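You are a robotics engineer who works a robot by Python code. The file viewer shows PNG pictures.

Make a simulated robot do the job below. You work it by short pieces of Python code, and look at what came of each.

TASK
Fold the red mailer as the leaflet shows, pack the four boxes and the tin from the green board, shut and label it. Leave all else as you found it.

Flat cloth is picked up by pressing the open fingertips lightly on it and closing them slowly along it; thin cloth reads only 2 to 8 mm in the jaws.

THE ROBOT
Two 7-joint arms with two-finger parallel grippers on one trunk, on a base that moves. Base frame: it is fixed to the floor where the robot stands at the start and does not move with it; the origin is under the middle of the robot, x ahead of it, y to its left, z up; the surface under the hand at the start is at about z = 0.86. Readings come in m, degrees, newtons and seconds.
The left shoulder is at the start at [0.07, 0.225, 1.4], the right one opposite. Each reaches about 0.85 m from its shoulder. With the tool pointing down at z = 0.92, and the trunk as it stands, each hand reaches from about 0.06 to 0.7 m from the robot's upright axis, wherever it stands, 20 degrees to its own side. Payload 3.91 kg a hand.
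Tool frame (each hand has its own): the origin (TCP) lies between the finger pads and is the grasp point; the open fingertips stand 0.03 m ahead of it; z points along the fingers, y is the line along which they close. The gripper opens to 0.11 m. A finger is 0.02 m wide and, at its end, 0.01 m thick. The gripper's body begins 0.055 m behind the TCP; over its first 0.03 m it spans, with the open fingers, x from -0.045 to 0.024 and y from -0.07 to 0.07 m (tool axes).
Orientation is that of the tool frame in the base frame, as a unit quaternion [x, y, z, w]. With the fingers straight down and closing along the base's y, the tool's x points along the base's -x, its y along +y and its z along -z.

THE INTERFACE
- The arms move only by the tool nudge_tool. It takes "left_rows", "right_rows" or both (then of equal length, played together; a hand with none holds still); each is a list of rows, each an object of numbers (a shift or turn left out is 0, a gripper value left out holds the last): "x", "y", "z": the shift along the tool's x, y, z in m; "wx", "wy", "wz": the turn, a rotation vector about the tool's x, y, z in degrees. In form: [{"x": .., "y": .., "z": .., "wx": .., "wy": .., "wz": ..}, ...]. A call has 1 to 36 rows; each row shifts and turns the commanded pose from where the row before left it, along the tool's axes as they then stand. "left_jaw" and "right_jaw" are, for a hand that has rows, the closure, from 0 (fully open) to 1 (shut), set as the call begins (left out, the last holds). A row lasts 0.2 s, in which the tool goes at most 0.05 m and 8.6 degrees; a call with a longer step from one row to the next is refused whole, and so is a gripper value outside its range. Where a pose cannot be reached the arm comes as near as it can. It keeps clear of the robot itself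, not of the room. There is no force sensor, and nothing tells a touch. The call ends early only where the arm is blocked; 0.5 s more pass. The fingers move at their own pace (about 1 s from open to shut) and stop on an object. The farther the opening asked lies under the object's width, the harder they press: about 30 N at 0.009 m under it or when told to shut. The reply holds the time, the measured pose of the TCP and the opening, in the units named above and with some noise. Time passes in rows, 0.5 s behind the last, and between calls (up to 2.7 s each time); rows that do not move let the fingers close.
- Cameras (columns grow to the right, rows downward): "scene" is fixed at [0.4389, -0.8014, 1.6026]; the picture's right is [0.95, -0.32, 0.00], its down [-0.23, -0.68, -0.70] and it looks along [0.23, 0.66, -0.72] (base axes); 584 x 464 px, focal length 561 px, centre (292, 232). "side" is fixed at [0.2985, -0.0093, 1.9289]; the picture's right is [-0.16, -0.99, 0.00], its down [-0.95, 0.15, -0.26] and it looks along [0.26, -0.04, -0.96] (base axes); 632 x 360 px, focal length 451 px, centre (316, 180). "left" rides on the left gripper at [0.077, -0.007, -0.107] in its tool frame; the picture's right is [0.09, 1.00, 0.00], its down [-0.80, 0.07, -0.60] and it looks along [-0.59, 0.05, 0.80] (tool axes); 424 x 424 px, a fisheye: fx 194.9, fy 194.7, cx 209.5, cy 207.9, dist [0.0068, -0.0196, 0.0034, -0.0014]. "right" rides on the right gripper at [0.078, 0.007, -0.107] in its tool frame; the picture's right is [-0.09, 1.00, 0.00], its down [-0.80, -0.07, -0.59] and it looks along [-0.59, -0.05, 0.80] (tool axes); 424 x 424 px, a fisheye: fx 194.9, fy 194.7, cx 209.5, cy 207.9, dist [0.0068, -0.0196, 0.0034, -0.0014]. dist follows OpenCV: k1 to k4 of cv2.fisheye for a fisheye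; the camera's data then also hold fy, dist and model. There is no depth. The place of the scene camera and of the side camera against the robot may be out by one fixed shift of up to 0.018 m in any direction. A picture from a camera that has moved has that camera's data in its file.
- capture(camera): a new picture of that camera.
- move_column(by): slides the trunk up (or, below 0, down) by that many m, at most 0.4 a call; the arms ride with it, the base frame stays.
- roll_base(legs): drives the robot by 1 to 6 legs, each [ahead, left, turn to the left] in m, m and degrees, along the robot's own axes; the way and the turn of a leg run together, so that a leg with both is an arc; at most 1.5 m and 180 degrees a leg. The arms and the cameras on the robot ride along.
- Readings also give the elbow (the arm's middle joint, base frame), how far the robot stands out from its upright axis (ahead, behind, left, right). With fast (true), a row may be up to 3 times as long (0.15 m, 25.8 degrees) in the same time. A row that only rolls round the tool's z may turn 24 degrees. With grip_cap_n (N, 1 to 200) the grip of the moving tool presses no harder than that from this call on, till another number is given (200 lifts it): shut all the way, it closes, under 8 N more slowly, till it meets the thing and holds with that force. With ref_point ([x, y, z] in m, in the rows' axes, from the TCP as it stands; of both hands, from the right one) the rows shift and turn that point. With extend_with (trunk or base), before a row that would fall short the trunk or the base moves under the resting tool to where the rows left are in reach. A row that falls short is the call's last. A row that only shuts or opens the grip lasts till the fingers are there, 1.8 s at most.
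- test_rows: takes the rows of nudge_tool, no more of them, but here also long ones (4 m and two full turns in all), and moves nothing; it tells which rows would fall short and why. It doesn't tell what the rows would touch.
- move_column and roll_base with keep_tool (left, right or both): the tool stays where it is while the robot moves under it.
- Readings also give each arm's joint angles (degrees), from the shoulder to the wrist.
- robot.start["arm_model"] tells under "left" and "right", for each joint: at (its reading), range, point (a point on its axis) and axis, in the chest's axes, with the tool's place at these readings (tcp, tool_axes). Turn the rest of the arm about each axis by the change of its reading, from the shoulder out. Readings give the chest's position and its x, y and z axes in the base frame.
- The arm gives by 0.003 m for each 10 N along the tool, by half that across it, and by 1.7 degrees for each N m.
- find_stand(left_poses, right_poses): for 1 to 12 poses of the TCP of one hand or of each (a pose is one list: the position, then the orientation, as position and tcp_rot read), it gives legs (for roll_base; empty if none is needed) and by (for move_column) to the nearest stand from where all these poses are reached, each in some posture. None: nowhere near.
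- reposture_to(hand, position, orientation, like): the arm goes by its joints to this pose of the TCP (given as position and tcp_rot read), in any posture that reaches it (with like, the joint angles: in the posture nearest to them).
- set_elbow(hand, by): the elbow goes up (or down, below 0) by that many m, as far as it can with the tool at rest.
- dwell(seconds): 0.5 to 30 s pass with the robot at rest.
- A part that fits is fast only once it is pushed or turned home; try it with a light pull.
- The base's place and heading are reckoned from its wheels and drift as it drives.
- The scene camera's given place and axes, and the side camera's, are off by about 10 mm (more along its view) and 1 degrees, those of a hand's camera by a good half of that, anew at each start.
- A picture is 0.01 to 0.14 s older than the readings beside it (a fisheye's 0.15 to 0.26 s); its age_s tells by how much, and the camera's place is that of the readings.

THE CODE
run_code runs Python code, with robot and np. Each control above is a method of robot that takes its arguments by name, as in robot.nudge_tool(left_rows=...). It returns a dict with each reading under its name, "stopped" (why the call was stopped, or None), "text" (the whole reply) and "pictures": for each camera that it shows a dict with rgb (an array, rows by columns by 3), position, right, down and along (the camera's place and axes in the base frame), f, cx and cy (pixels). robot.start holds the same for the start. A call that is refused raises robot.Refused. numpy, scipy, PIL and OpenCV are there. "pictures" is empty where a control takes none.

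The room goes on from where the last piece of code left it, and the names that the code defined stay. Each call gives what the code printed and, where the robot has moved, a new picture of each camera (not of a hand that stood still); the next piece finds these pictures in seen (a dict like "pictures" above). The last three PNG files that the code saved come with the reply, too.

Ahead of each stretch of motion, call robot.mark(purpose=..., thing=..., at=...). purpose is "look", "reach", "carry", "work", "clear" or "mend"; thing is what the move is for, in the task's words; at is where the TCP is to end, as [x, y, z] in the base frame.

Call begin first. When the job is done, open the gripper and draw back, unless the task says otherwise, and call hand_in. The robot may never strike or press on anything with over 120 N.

Request:
begin()

```text
The code runs in /workdir/runs/start0.
clock: 0.0
left_position: [0.424, 0.3977, 1.0468]
left_tcp_rot: [0.0, 1.0, 0.0, -0.001]
left_gripper_width: 0.1099
left_joint angles: [53.8, 73.2, -63.0, 99.2, -83.6, -11.0, 112.9]
left_elbow: [0.1623, 0.5089, 1.3465]
right_position: [0.3758, -0.0209, 1.0384]
right_tcp_rot: [0.0, 1.0, -0.001, -0.001]
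right_gripper_width: 0.1097
right_joint angles: [1.3, -0.4, -34.3, 112.9, 0.9, -114.1, 33.5]
right_elbow: [0.0929, -0.2136, 1.0987]
trunk travel left (down, up): [-0.895, 0.045]
robot x, y, heading: [0.0004, 0.0, 0.1]
stands out: [0.48, 0.265, 0.579, 0.287]
chest position: [0.0044, 0.0031, 1.3998]
chest axes: [[1.0, 0.0, -0.003], [0.0, 1.0, -0.0019], [0.003, 0.0019, 1.0]]
at 0 s; pictures: scene, right, left, side
```

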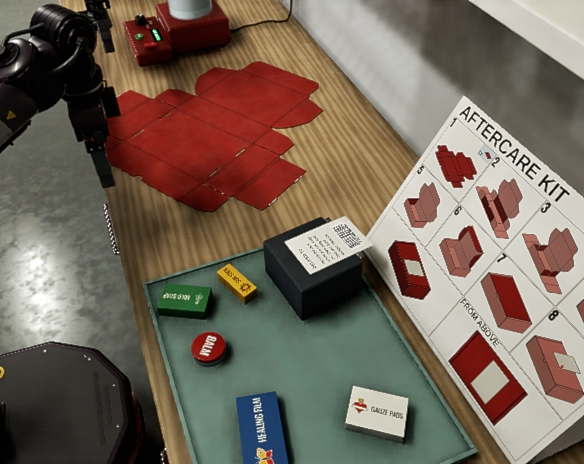

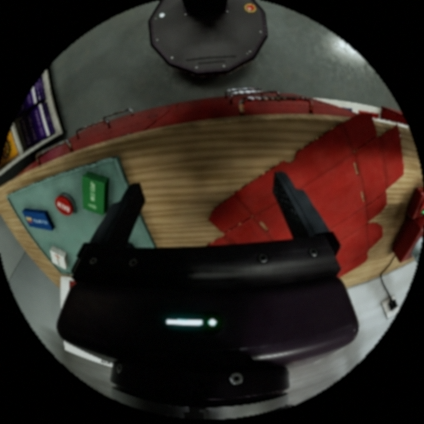

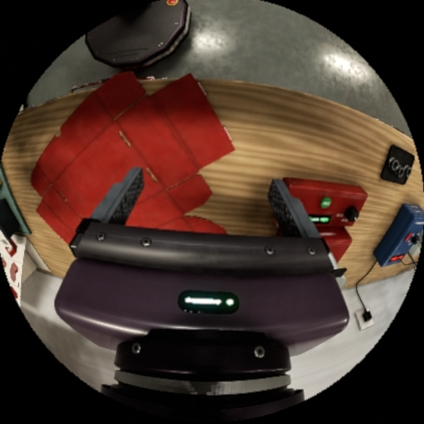

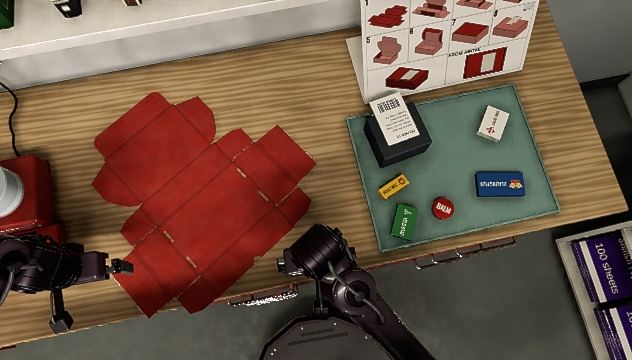

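```python
from PIL import Image
import cv2, json
print(robot.start.keys())
for k,v in robot.start.items():
    if k not in('pictures',): print(k, v)
P=robot.start['pictures']
for c,p in P.items():
    print(c,{k:(v if k!='rgb' else v.shape) for k,v in p.items()})
def up(img,box,s,name):
    im=Image.fromarray(img).crop(box)
    im=im.resize((int(im.width*s),int(im.height*s)),Image.LANCZOS)
    im.save(name)
up(P['scene']['rgb'],(360,90,584,464),4,'a.png')
up(P['side']['rgb'],(80,80,330,330),5,'b.png')
up(P['side']['rgb'],(335,0,575,260),5,'c.png')
```

```text
dict_keys(['stopped', 'text', 'clock', 'left_position', 'left_tcp_rot', 'left_gripper_width', 'left_joint angles', 'left_elbow', 'right_position', 'right_tcp_rot', 'right_gripper_width', 'right_joint angles', 'right_elbow', 'trunk travel left (down, up)', 'robot x, y, heading', 'stands out', 'chest position', 'chest axes', 'pictures', 'arm_model'])
stopped None
text clock: 0.0
left_position: [0.424, 0.3977, 1.0468]
left_tcp_rot: [0.0, 1.0, 0.0, -0.001]
left_gripper_width: 0.1099
left_joint angles: [53.8, 73.2, -63.0, 99.2, -83.6, -11.0, 112.9]
left_elbow: [0.1623, 0.5089, 1.3465]
right_position: [0.3758, -0.0209, 1.0384]
right_tcp_rot: [0.0, 1.0, -0.001, -0.001]
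right_gripper_width: 0.1097
right_joint angles: [1.3, -0.4, -34.3, 112.9, 0.9, -114.1, 33.5]
right_elbow: [0.0929, -0.2136, 1.0987]
trunk travel left (down, up): [-0.895, 0.045]
robot x, y, heading: [0.0004, 0.0, 0.1]
stands out: [0.48, 0.265, 0.579, 0.287]
chest position: [0.0044, 0.0031, 1.3998]
chest axes: [[1.0, 0.0, -0.003], [0.0, 1.0, -0.0019], [0.003, 0.0019, 1.0]]
clock 0.0
left_position [0.424, 0.3977, 1.0468]
left_tcp_rot [0.0, 1.0, 0.0, -0.001]
left_gripper_width 0.1099
left_joint angles [53.8, 73.2, -63.0, 99.2, -83.6, -11.0, 112.9]
left_elbow [0.1623, 0.5089, 1.3465]
right_position [0.3758, -0.0209, 1.0384]
right_tcp_rot [0.0, 1.0, -0.001, -0.001]
right_gripper_width 0.1097
right_joint angles [1.3, -0.4, -34.3, 112.9, 0.9, -114.1, 33.5]
right_elbow [0.0929, -0.2136, 1.0987]
trunk travel left (down, up) [-0.895, 0.045]
robot x, y, heading [0.0004, 0.0, 0.1]
stands out [0.48, 0.265, 0.579, 0.287]
chest position [0.0044, 0.0031, 1.3998]
chest axes [[1.0, 0.0, -0.003], [0.0, 1.0, -0.0019], [0.003, 0.0019, 1.0]]
arm_model {'left': {'at': [53.85, 73.22, -63.02, 99.16, -83.6, -11.03, 112.94], 'range': [[-66.0, 170.0], [-23.0, 147.0], [-147.0, 147.0], [2.0, 144.0], [-84.0, 84.0], [-115.0, 115.0], [-172.0, 172.0]], 'point': [[0.0658, 0.1523, 0.0007], [0.0658, 0.2223, 0.0008], [0.0869, 0.3085, -0.0143], [0.1551, 0.5045, -0.0522], [0.4214, 0.4068, -0.0862], [0.4162, 0.3938, -0.1599], [0.4164, 0.3939, -0.2149]], 'axis': [[0.0, -1.0, -0.0019], [0.5875, -0.0016, 0.8092], [-0.2337, -0.9577, 0.1678], [-0.172, -0.1291, -0.9766], [-0.3831, -0.9046, 0.1871], [-0.9211, 0.3893, -0.0034], [-0.0048, -0.0026, 1.0]], 'slides': [False, False, False, False, False, False, False], 'tcp': [0.4171, 0.3943, -0.3499], 'tool_axes': [[-1.0, -0.0004, -0.0048], [-0.0004, 1.0, 0.0026], [0.0048,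 0.0026, -1.0]]}, 'right': {'at': [1.28, -0.41, -34.28, 112.91, 0.89, -114.08, 33.46], 'range': [[-66.0, 170.0], [-23.0, 147.0], [-147.0, 147.0], [2.0, 144.0], [-84.0, 84.0], [-115.0, 115.0], [-172.0, 172.0]], 'point': [[0.0658, -0.1577, 0.0001], [0.0658, -0.2277, 0.0], [0.0681, -0.2269, -0.09], [0.09, -0.2137, -0.2994], [0.3109, -0.0623, -0.1999], [0.3678, -0.0246, -0.1689], [0.3681, -0.0245, -0.2239]], 'axis': [[0.0, -1.0, -0.0019], [-0.9997, 0.0, -0.0254], [0.0254, 0.0092, -0.9996], [0.5632, -0.8263, 0.0067], [0.3448, 0.2276, -0.9106], [0.5514, -0.8342, 0.0003], [0.0049, 0.0029, -1.0]], 'slides': [False, False, False, False, False, False, False], 'tcp': [0.3688, -0.0241, -0.3589], 'tool_axes': [[-1.0, 0.0, -0.0049], [0.0, 1.0, 0.0029], [0.0049, 0.0029, -1.0]]}}
scene {'position': array([ 0.4389, -0.8014,  1.6026]), 'right': array([ 0.9459, -0.3245,  0.    ]), 'down': array([-0.2324, -0.6775, -0.6978]), 'along': array([ 0.2264,  0.66  , -0.7163]), 'f': 561.2, 'cx': 292.0, 'cy': 232.0, 'age_s': 0.046, 'rgb': (464, 584, 3)}
right {'position': array([ 0.2979, -0.0135,  1.1464]), 'right': array([ 0.0877,  0.9961, -0.0014]), 'down': array([ 0.8017, -0.0697,  0.5937]), 'along': array([ 0.5914, -0.0532, -0.8047]), 'f': 194.9, 'cx': 209.5, 'cy': 207.9, 'fy': 194.7, 'dist': array([ 0.0068, -0.0196,  0.0034, -0.0014]), 'model': 'fisheye', 'age_s': 0.179, 'rgb': (424, 424, 3)}
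left {'position': array([0.3463, 0.3918, 1.1529]), 'right': array([-8.740e-02,  9.962e-01, -5.000e-04]), 'down': array([0.8018, 0.0706, 0.5934]), 'along': array([ 0.5911,  0.0514, -0.8049]), 'f': 194.9, 'cx': 209.5, 'cy': 207.9, 'fy': 194.7, 'dist': array([ 0.0068, -0.0196,  0.0034, -0.0014]), 'model': 'fisheye', 'age_s': 0.233, 'rgb': (424, 424, 3)}
side {'position': array([ 0.2985, -0.0093,  1.9289]), 'right': array([-0.1607, -0.987 ,  0.    ]), 'down': array([-0.9519,  0.155 , -0.2641]), 'along': array([ 0.2607, -0.0425, -0.9645]), 'f': 451.4, 'cx': 316.0, 'cy': 180.0, 'age_s': 0.068, 'rgb': (360, 632, 3)}
at 0 s; pictures: a.png, b.png, c.png
```

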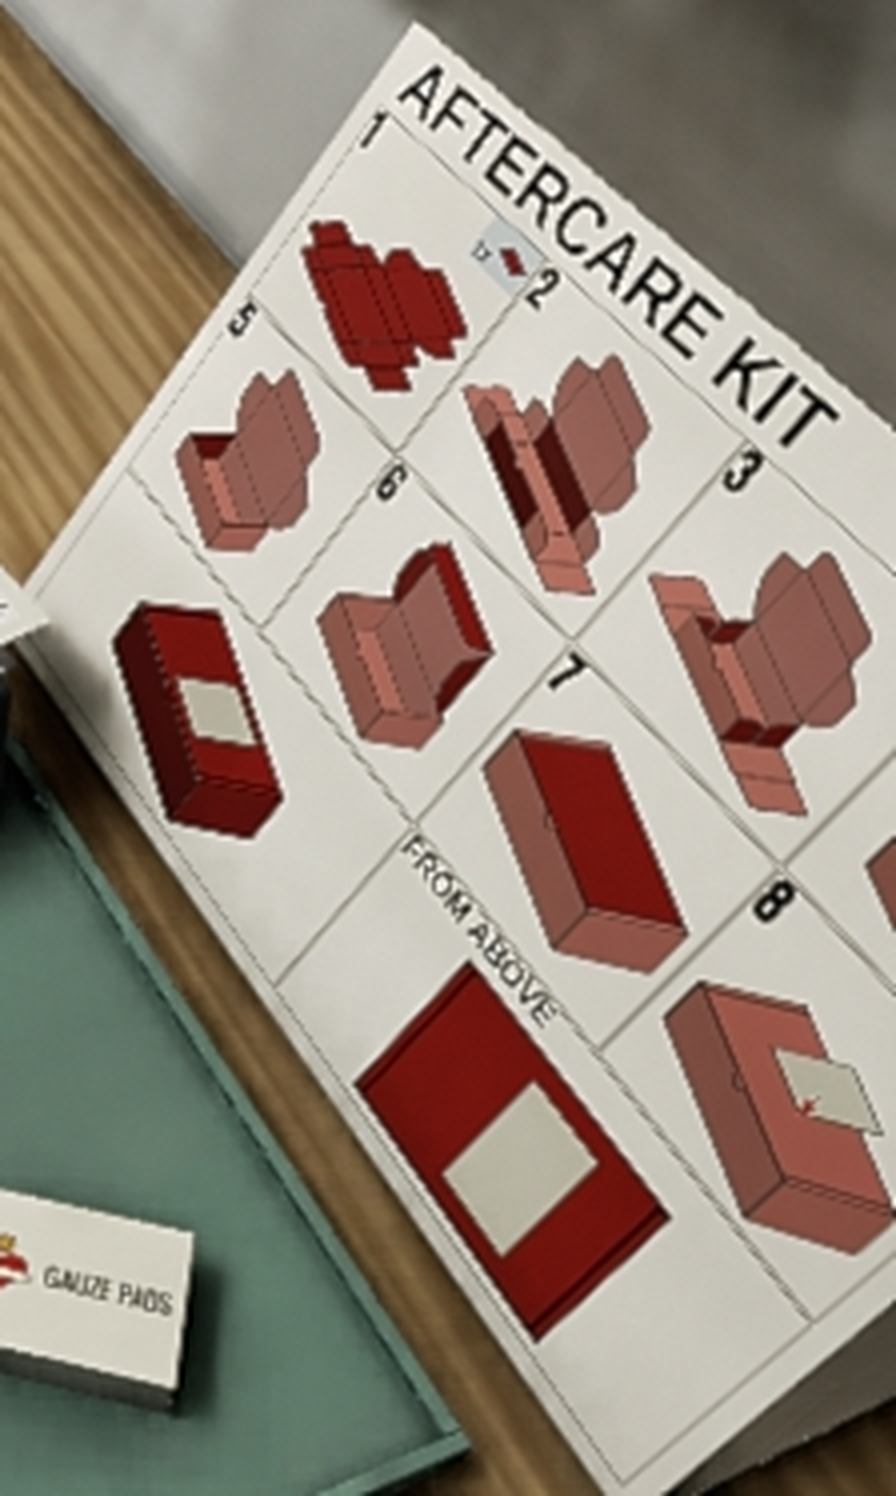

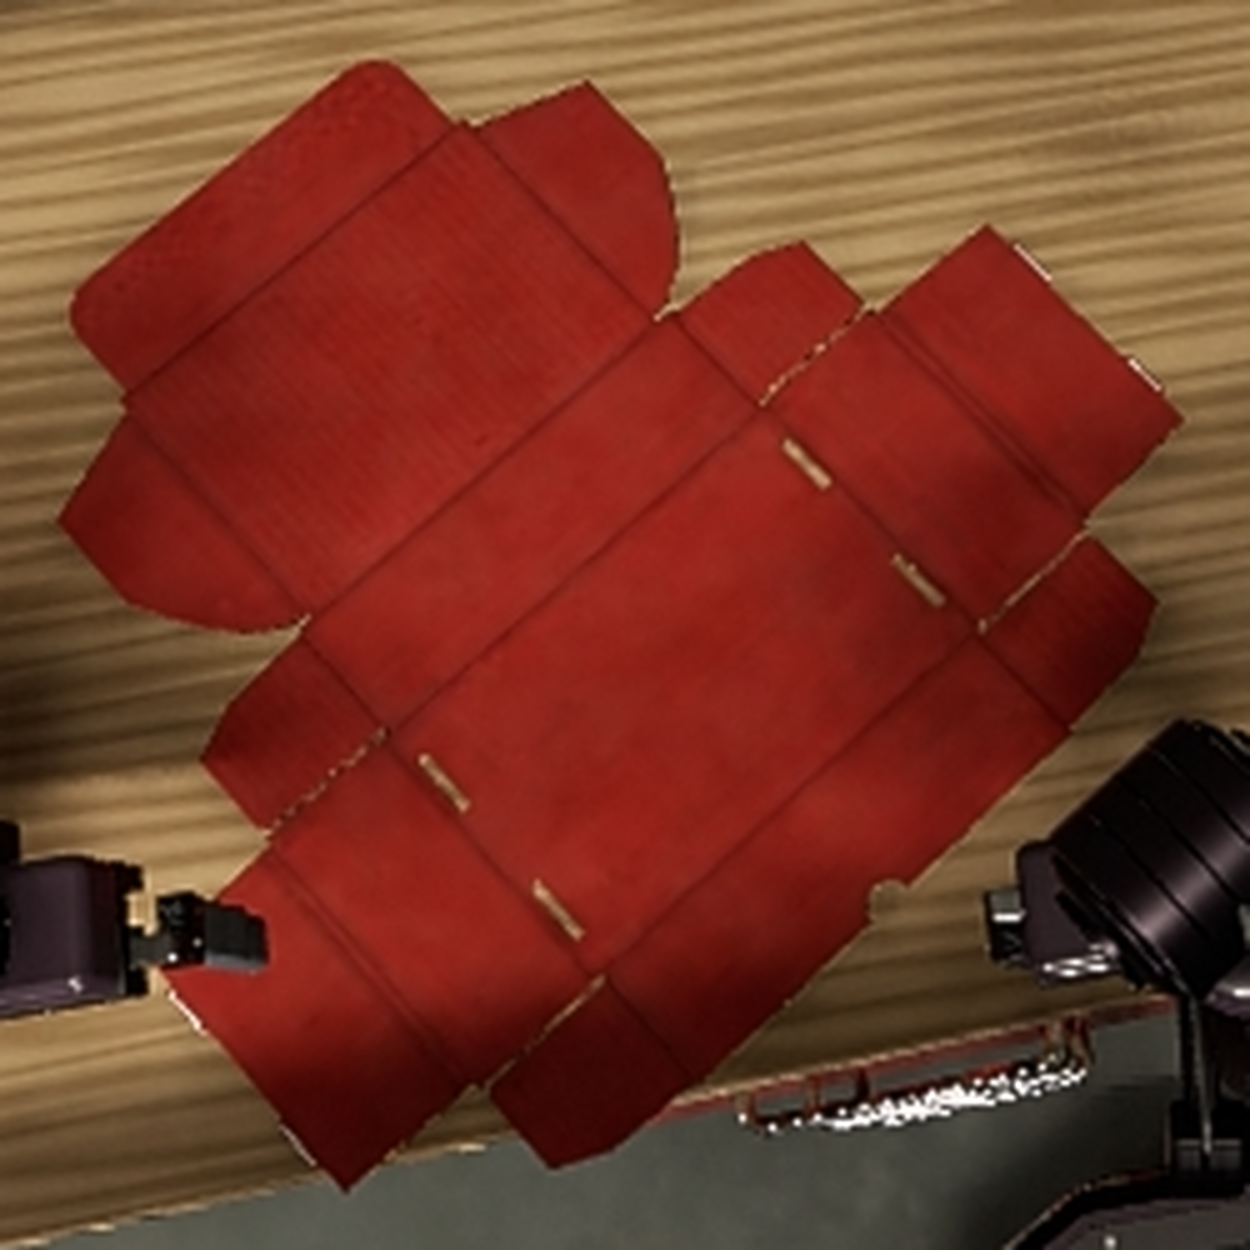

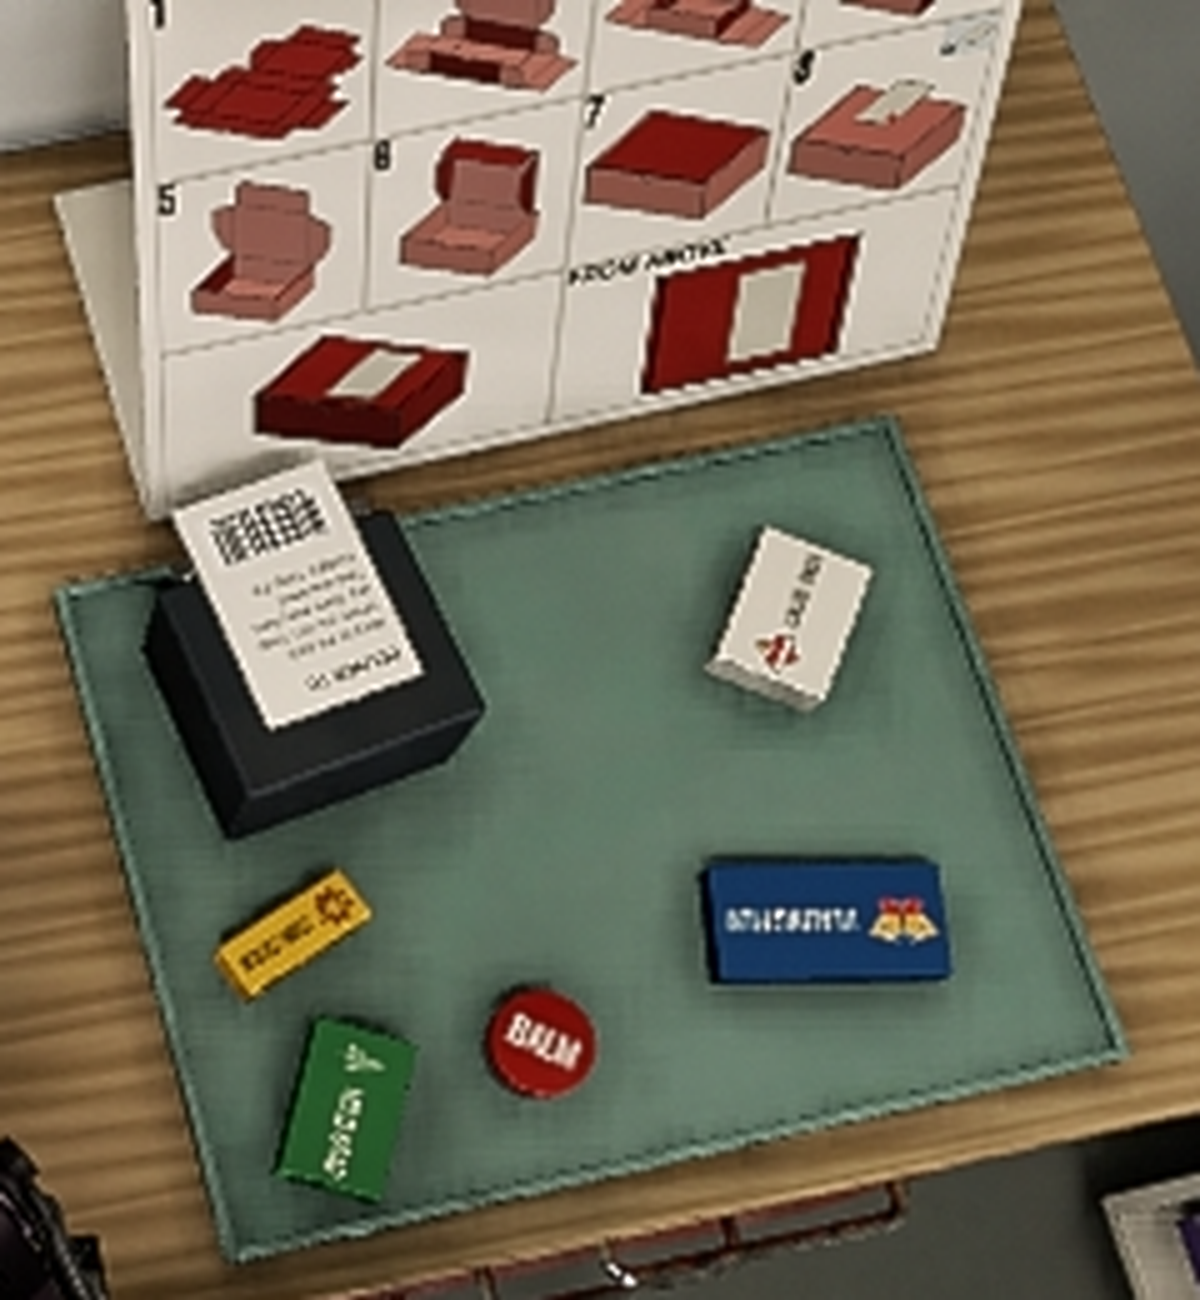

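```python
def avg(cam,n=8):
    ps=[robot.capture(camera=cam) for _ in range(n)]
    ps=[p['pictures'][cam] if 'pictures' in p else p for p in ps]
    p=dict(ps[-1]); p['rgb']=np.mean([q['rgb'].astype(float) for q in ps],0).clip(0,255).astype(np.uint8)
    return p
r=robot.capture(camera='side'); print(r.keys(), r['text'])
S0=avg('side'); C0=avg('scene')
def proj(p,X):
    X=np.asarray(X,float); d=X-p['position']
    x=d@p['right']; y=d@p['down']; z=d@p['along']
    if p.get('model')=='fisheye':
        r=np.hypot(x,y); th=np.arctan2(r,z); k=p['dist']
        td=th*(1+k[0]*th**2+k[1]*th**4+k[2]*th**6+k[3]*th**8)
        s=td/np.maximum(r,1e-9)
        return np.stack([p['cx']+p['f']*x*s,p['cy']+p['fy']*y*s],-1)
    return np.stack([p['cx']+p['f']*x/z,p['cy']+p['f']*y/z],-1)
def ray(p,u,v):
    if p.get('model')=='fisheye':
        a=(u-p['cx'])/p['f']; b=(v-p['cy'])/p['fy']; td=np.hypot(a,b); th=td; k=p['dist']
        for _ in range(20):
            th=td/(1+k[0]*th**2+k[1]*th**4+k[2]*th**6+k[3]*th**8)
        s=np.sin(th)/max(td,1e-9); d=a*s*p['right']+b*s*p['down']+np.cos(th)*p['along']
    else:
        d=(u-p['cx'])/p['f']*p['right']+(v-p['cy'])/p['f']*p['down']+p['along']
    return d/np.linalg.norm(d)
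def onz(p,u,v,z):
    d=ray(p,u,v); return p['position']+d*(z-p['position'][2])/d[2]
def tri(obs):
    A=np.zeros((3,3));b=np.zeros(3)
    for p,u,v in obs:
        d=ray(p,u,v); M=np.eye(3)-np.outer(d,d); A+=M; b+=M@p['position']
    X=np.linalg.solve(A,b)
    return X,[np.round(proj(p,X)-(u,v),1) for p,u,v in obs]
# leaflet rectification
src=np.float32([[464,96],[365,252],[514,464],[584,192]])
up(C0['rgb'],(360,90,584,464),4,'a.png')
```

```text
dict_keys(['stopped', 'text', 'taken', 'pictures']) taken
at 0 s; pictures: a.png
```

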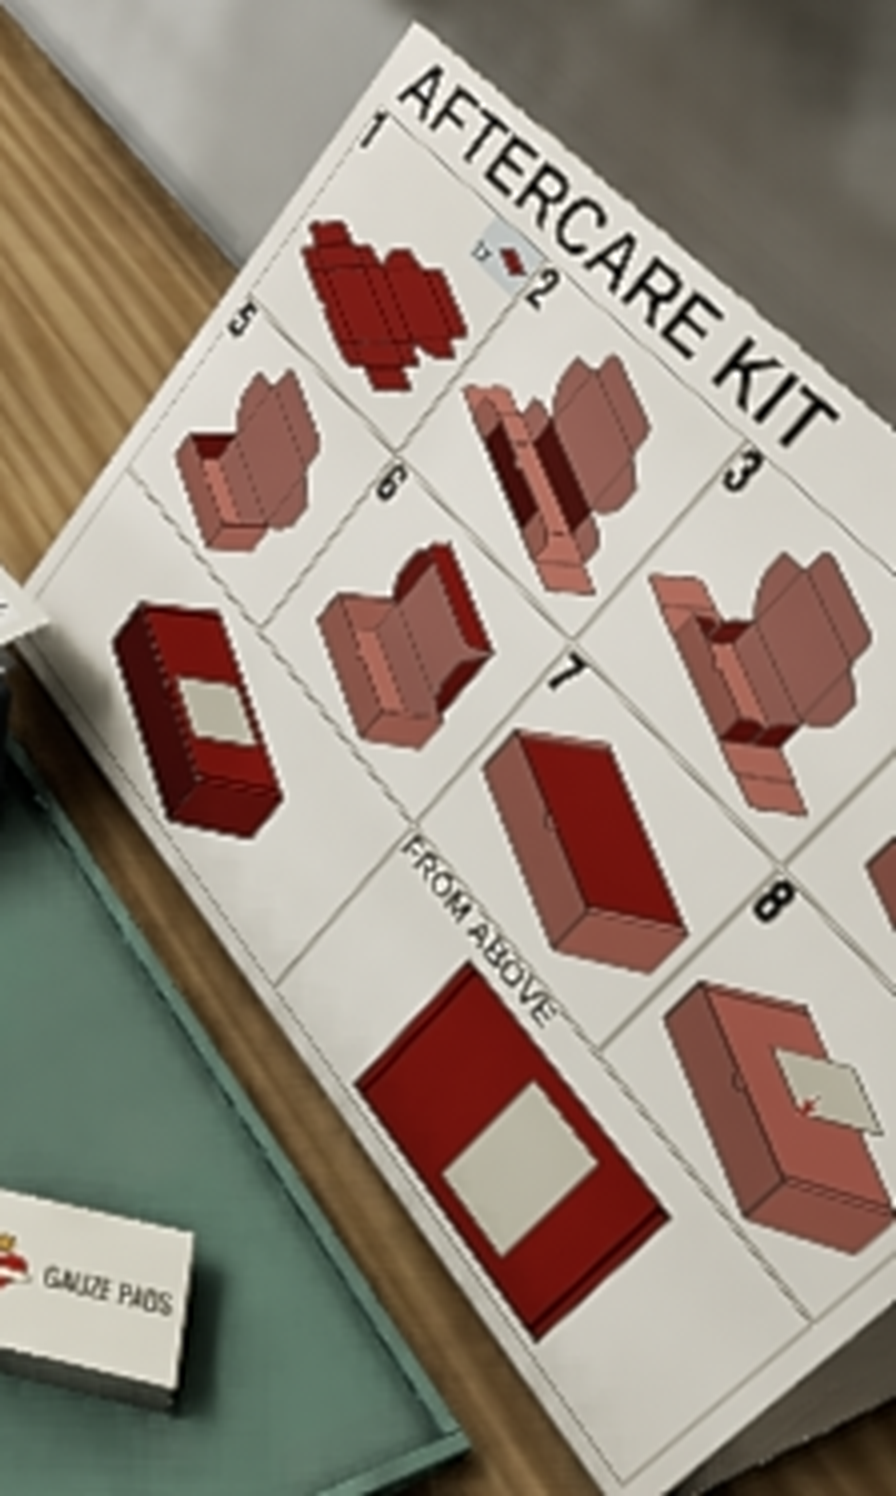

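```python
e=np.float32([[385,108],[255,300],[748,442],[574,640],[415,823],[782,870],[812,1322],[600,1048],[397,455],[262,625]])/4+np.float32([360,90])-0.375
g=np.float32([[0,0],[0,1],[2,0],[2,1],[2,2],[3,1],[4,2],[3,2],[1,1],[1,2]])*np.float32([340,340])+np.float32([30,100])
H,_=cv2.findHomography(e,g)
Image.fromarray(cv2.warpPerspective(C0['rgb'],H,(1420,1180),flags=cv2.INTER_CUBIC)).save('a.png')
def ortho(p,z,xr,yr,res=0.0005,R=None,org=None):
    # picture: up = +x, right = -y
    xs=np.arange(xr[1],xr[0],-res); ys=np.arange(yr[1],yr[0],-res)
    XX,YY=np.meshgrid(xs,ys,indexing='ij')
    X=np.stack([XX,YY,np.full_like(XX,z)],-1)
    if R is not None: X=X@R.T+org
    uv=proj(p,X).astype(np.float32)
    return cv2.remap(p['rgb'],uv[...,0],uv[...,1],cv2.INTER_CUBIC)
def grid(im,xr,yr,res,step=0.05):
    im=im.copy()
    for x in np.arange(np.ceil(xr[0]/step)*step,xr[1],step):
        r=int(round((xr[1]-x)/res)); cv2.line(im,(0,r),(12,r),(255,255,0),1); cv2.putText(im,'%.2f'%x,(14,r+4),0,0.45,(255,255,0),1)
        for y in np.arange(np.ceil(yr[0]/step)*step,yr[1],step):
            c=int(round((yr[1]-y)/res)); cv2.drawMarker(im,(c,r),(0,255,255),cv2.MARKER_CROSS,6,1)
    for y in np.arange(np.ceil(yr[0]/step)*step,yr[1],step):
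        c=int(round((yr[1]-y)/res)); cv2.putText(im,'%.2f'%y,(c-16,12),0,0.45,(255,255,0),1)
    return im
xr=(0.25,0.95);yr=(-0.65,0.65)
Image.fromarray(grid(ortho(S0,0.86,xr,yr,0.0008),xr,yr,0.0008)).save('b.png')
Image.fromarray(grid(ortho(C0,0.86,xr,yr,0.0008),xr,yr,0.0008)).save('c.png')
```

```text
at 0 s; pictures: a.png, b.png, c.png
```

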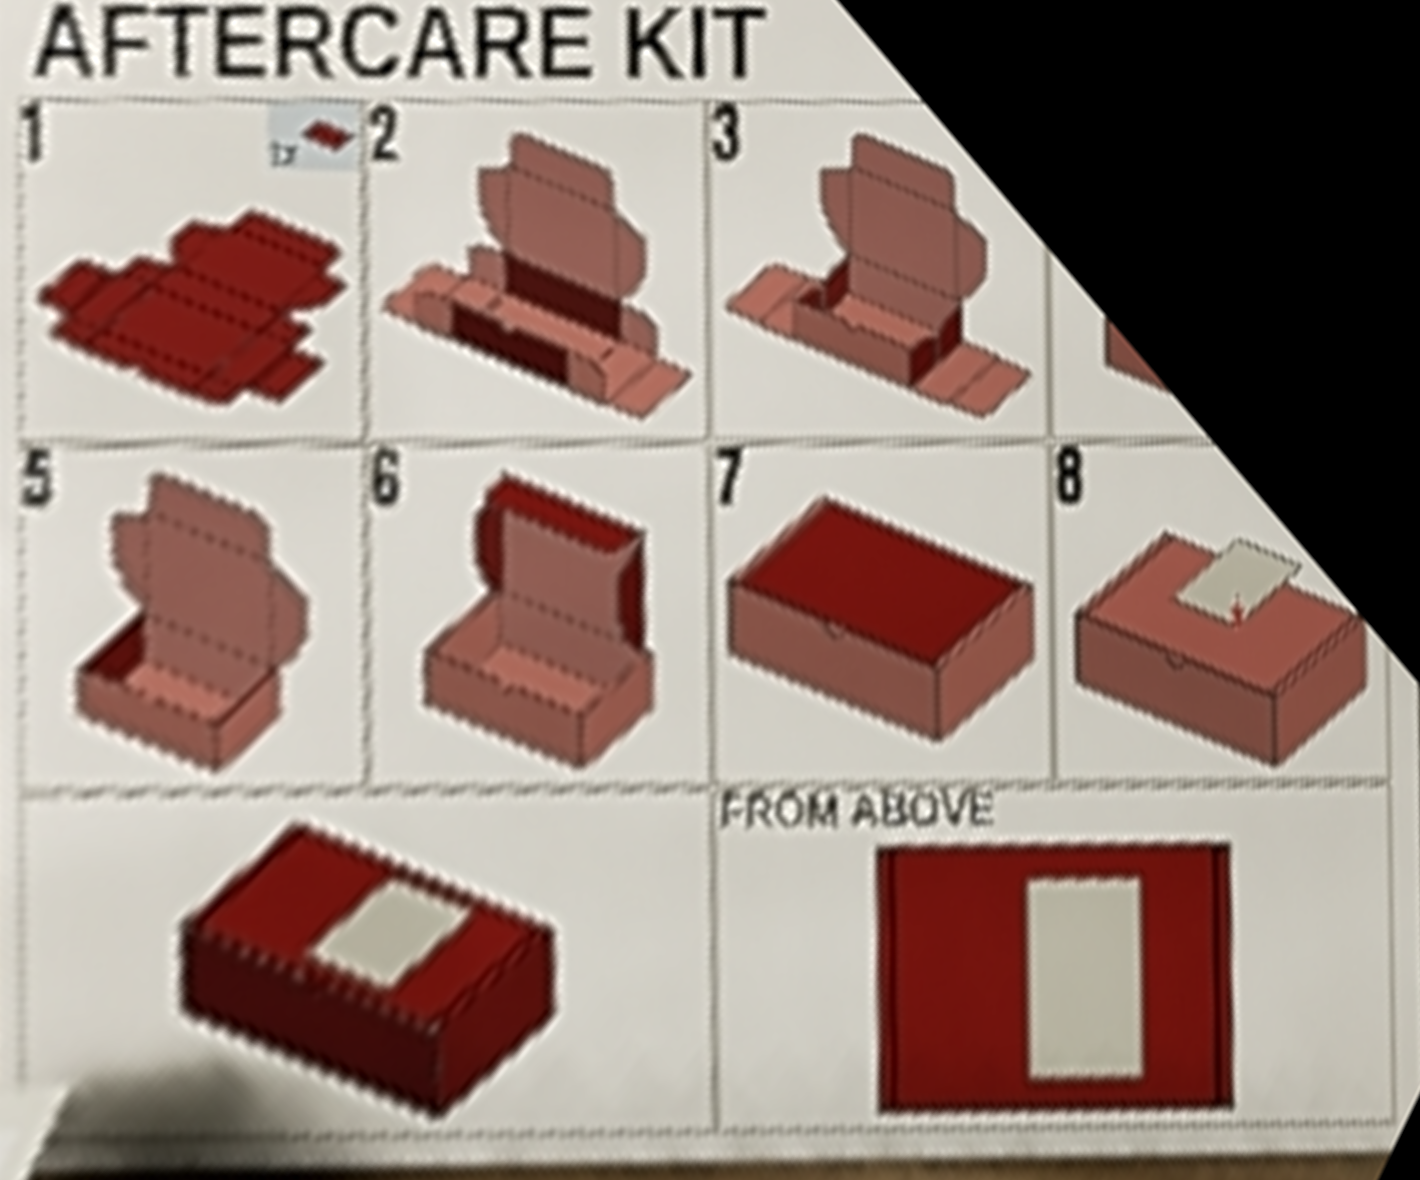

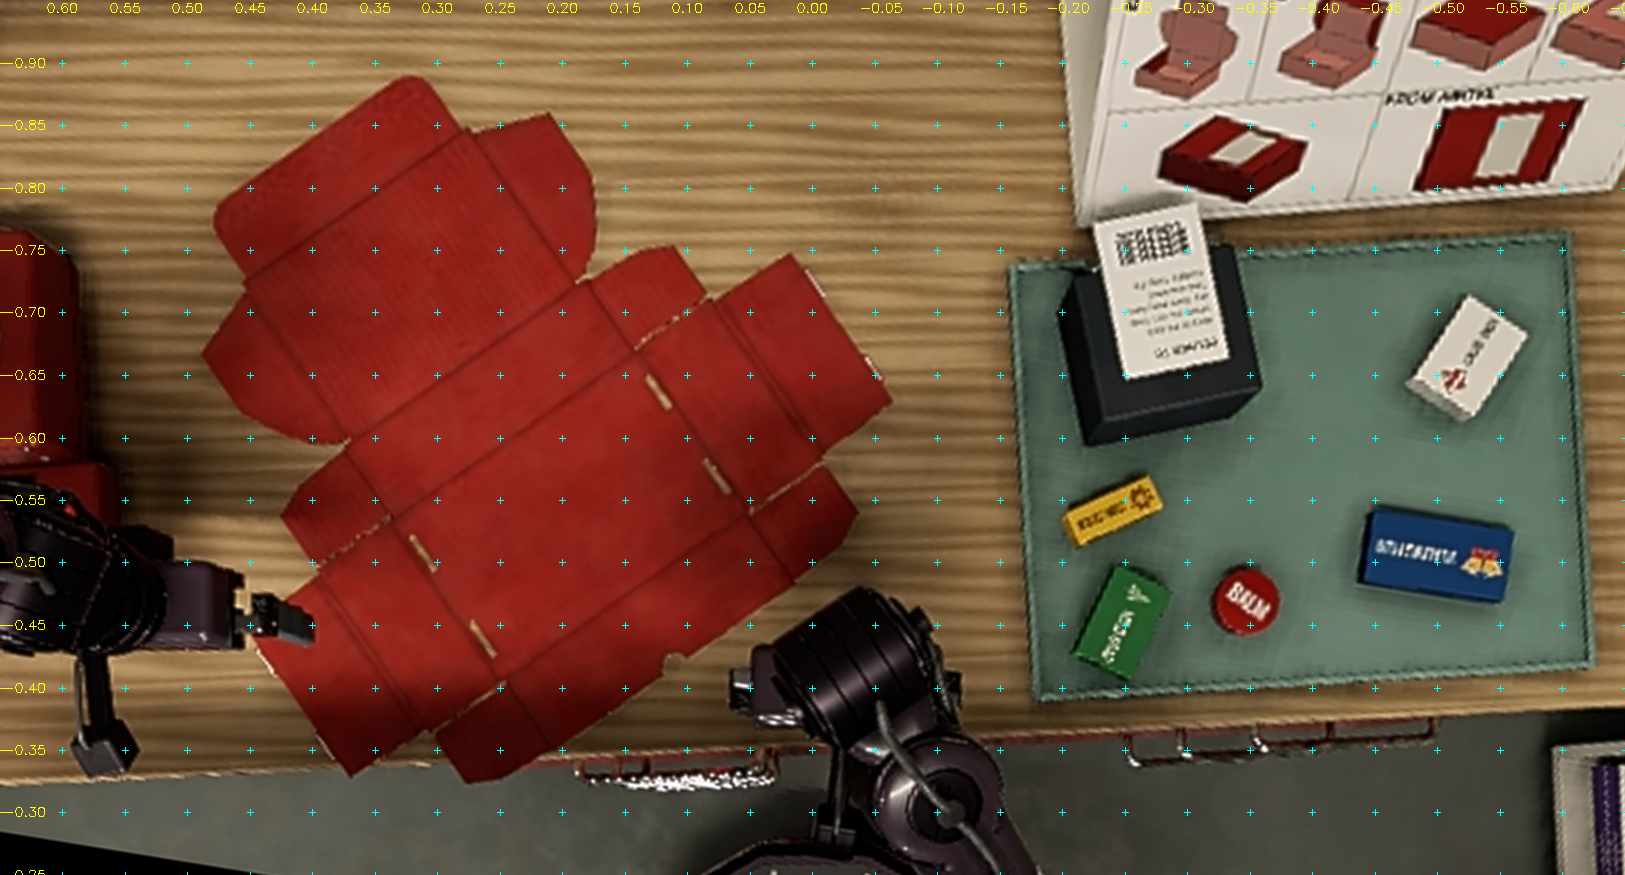

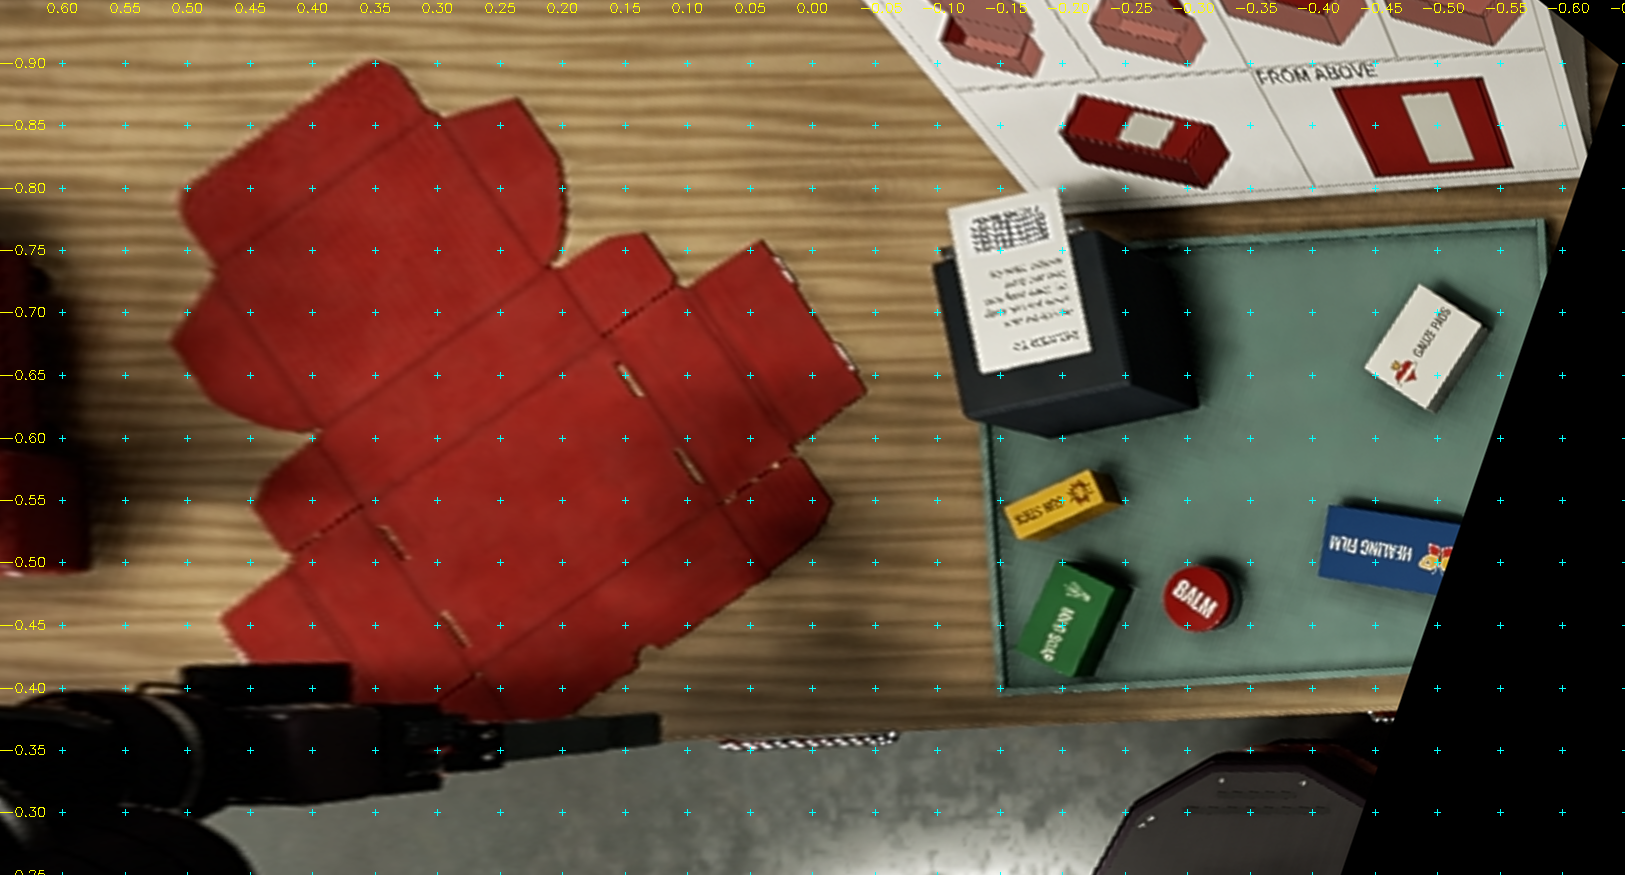

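```python
L0=avg('left'); R0=avg('right')
xr=(0.28,0.92);yr=(-0.15,0.6)
Image.fromarray(np.hstack([grid(ortho(L0,0.86,xr,yr,0.0008),xr,yr,0.0008),grid(ortho(R0,0.86,xr,yr,0.0008),xr,yr,0.0008)])).save('a.png')
up(L0['rgb'],(10,50,330,290),4.5,'b.png')
up(R0['rgb'],(100,80,424,290),4.5,'c.png')
```

```text
at 0 s; pictures: a.png, b.png, c.png
```

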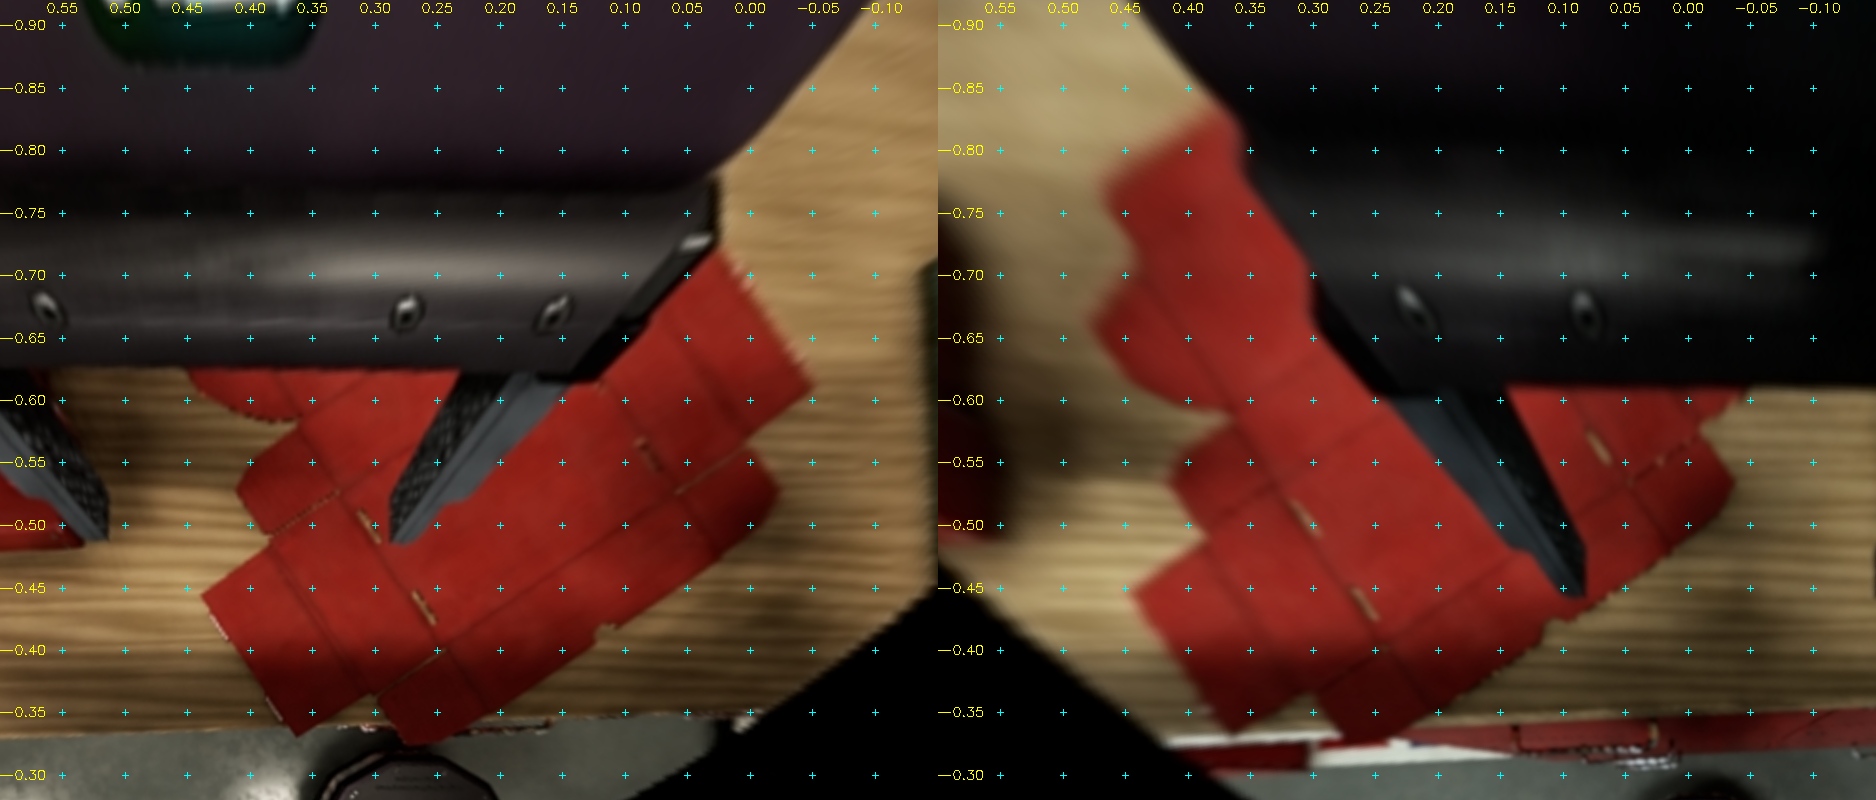

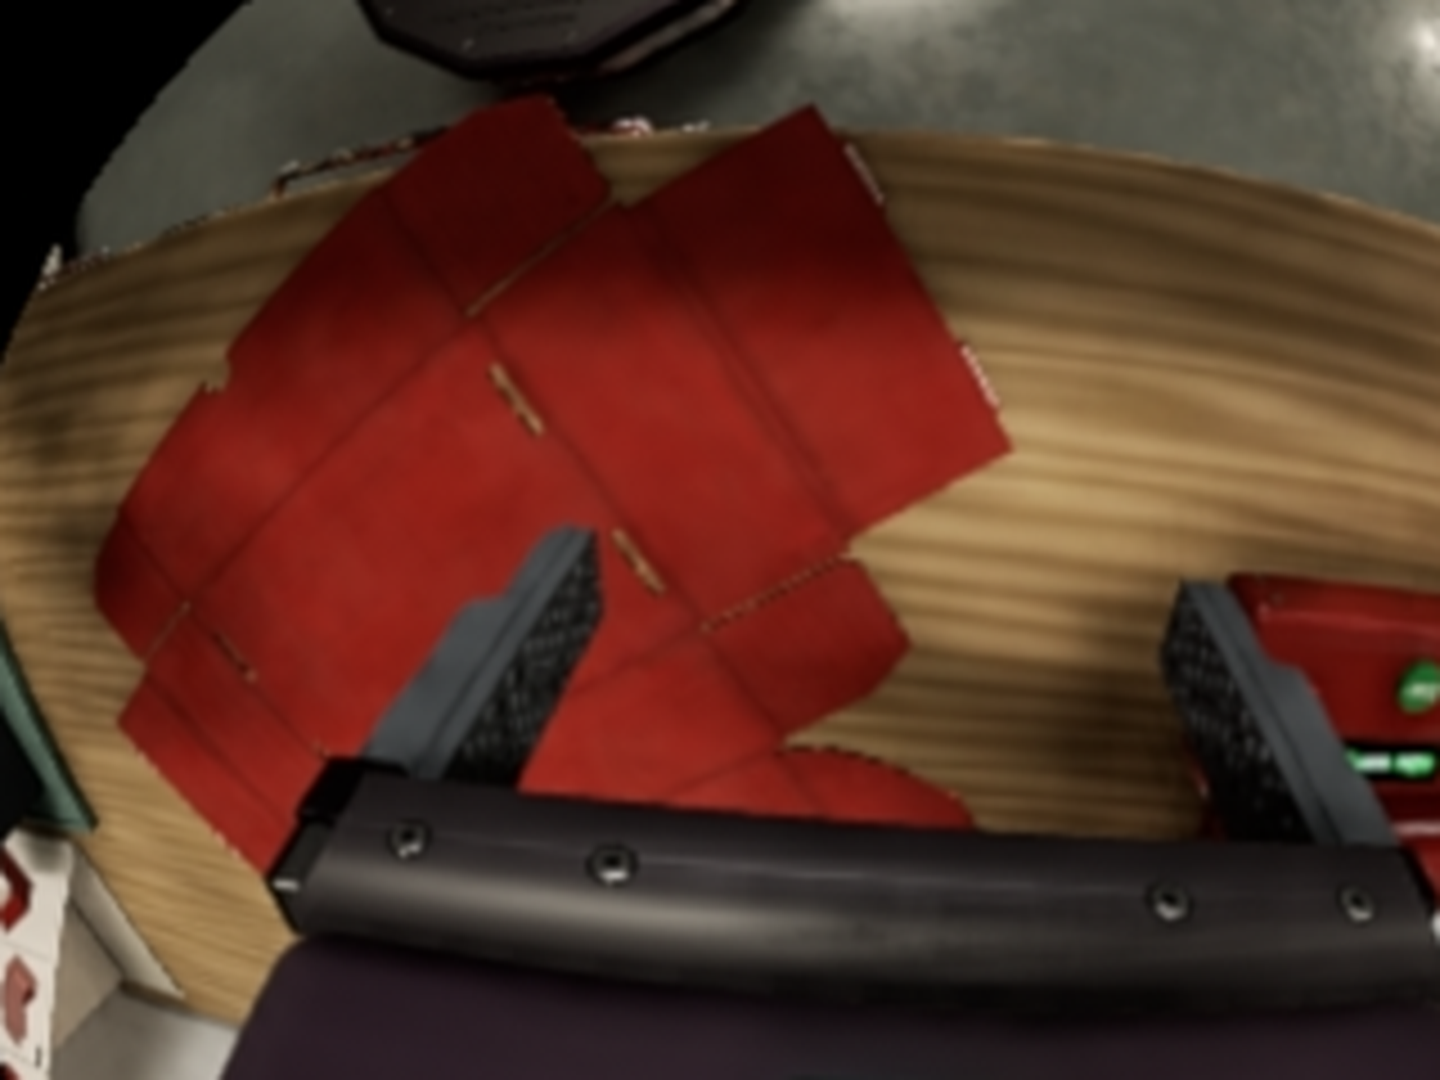

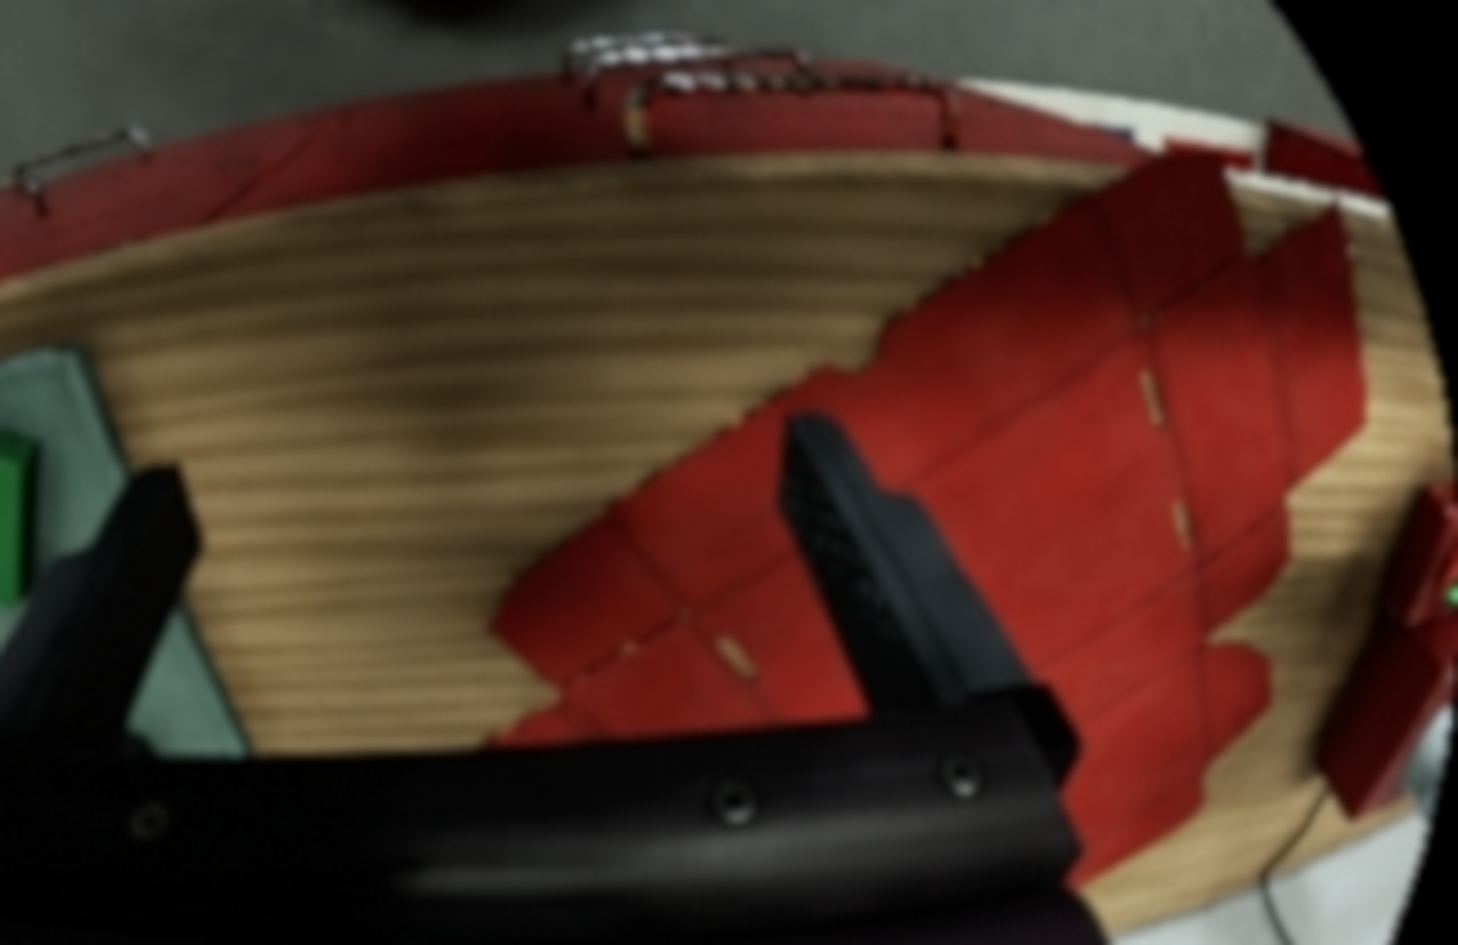

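```python
from scipy.spatial.transform import Rotation as Rot
st=robot.start
def pose_of(r,h): return np.array(r[h+'_position']),Rot.from_quat(r[h+'_tcp_rot']).as_matrix()
def finger_edges(pos,R,w):
    E=[]
    for s in(1,-1):
        y0=s*w/2;y1=s*(w/2+0.01)
        c=[(0.01,y0),(0.01,y1),(-0.01,y1),(-0.01,y0)]
        for i in range(4):
            a=c[i];b=c[(i+1)%4]
            E.append(((a[0],a[1],0.03),(b[0],b[1],0.03)))
            E.append(((a[0],a[1],0.03),(a[0],a[1],-0.055)))
    return [(pos+R@np.array(a),pos+R@np.array(b)) for a,b in E]
def view(p,box,s,name=None,segs=(),pts=(),gamma=1.0,col=(0,255,255)):
    rgb=p['rgb']
    if gamma!=1: rgb=(255*(rgb/255.)**gamma).astype(np.uint8)
    im=Image.fromarray(rgb).crop(box); im=np.array(im.resize((int(im.width*s),int(im.height*s)),Image.BICUBIC))
    def T(uv): return (uv-np.array(box[:2])+0.5)*s-0.5
    for a,b in segs:
        uv=T(proj(p,np.linspace(a,b,12)))
        if np.abs(uv).max()<1e4: cv2.polylines(im,[np.round(uv*16).astype(np.int32)],False,col,1,cv2.LINE_AA,4)
    for q in pts:
        uv=T(proj(p,q)); cv2.drawMarker(im,tuple(int(round(t)) for t in uv),(0,255,0),cv2.MARKER_CROSS,10,1)
    if name: Image.fromarray(im).save(name)
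    return im
fe=finger_edges(*pose_of(st,'left'),0.11)+finger_edges(*pose_of(st,'right'),0.11)
view(C0,(60,0,340,225),5,'a.png',fe,gamma=0.7)
a=view(L0,(70,140,340,260),5,None,fe[:16],gamma=0.6); b=view(R0,(70,140,340,260),5,None,fe[16:],gamma=0.5)
Image.fromarray(np.vstack([a,b])).save('b.png')
view(S0,(0,200,380,345),4.5,'c.png',fe,gamma=0.6);
```

```text
at 0 s; pictures: a.png, b.png, c.png
```

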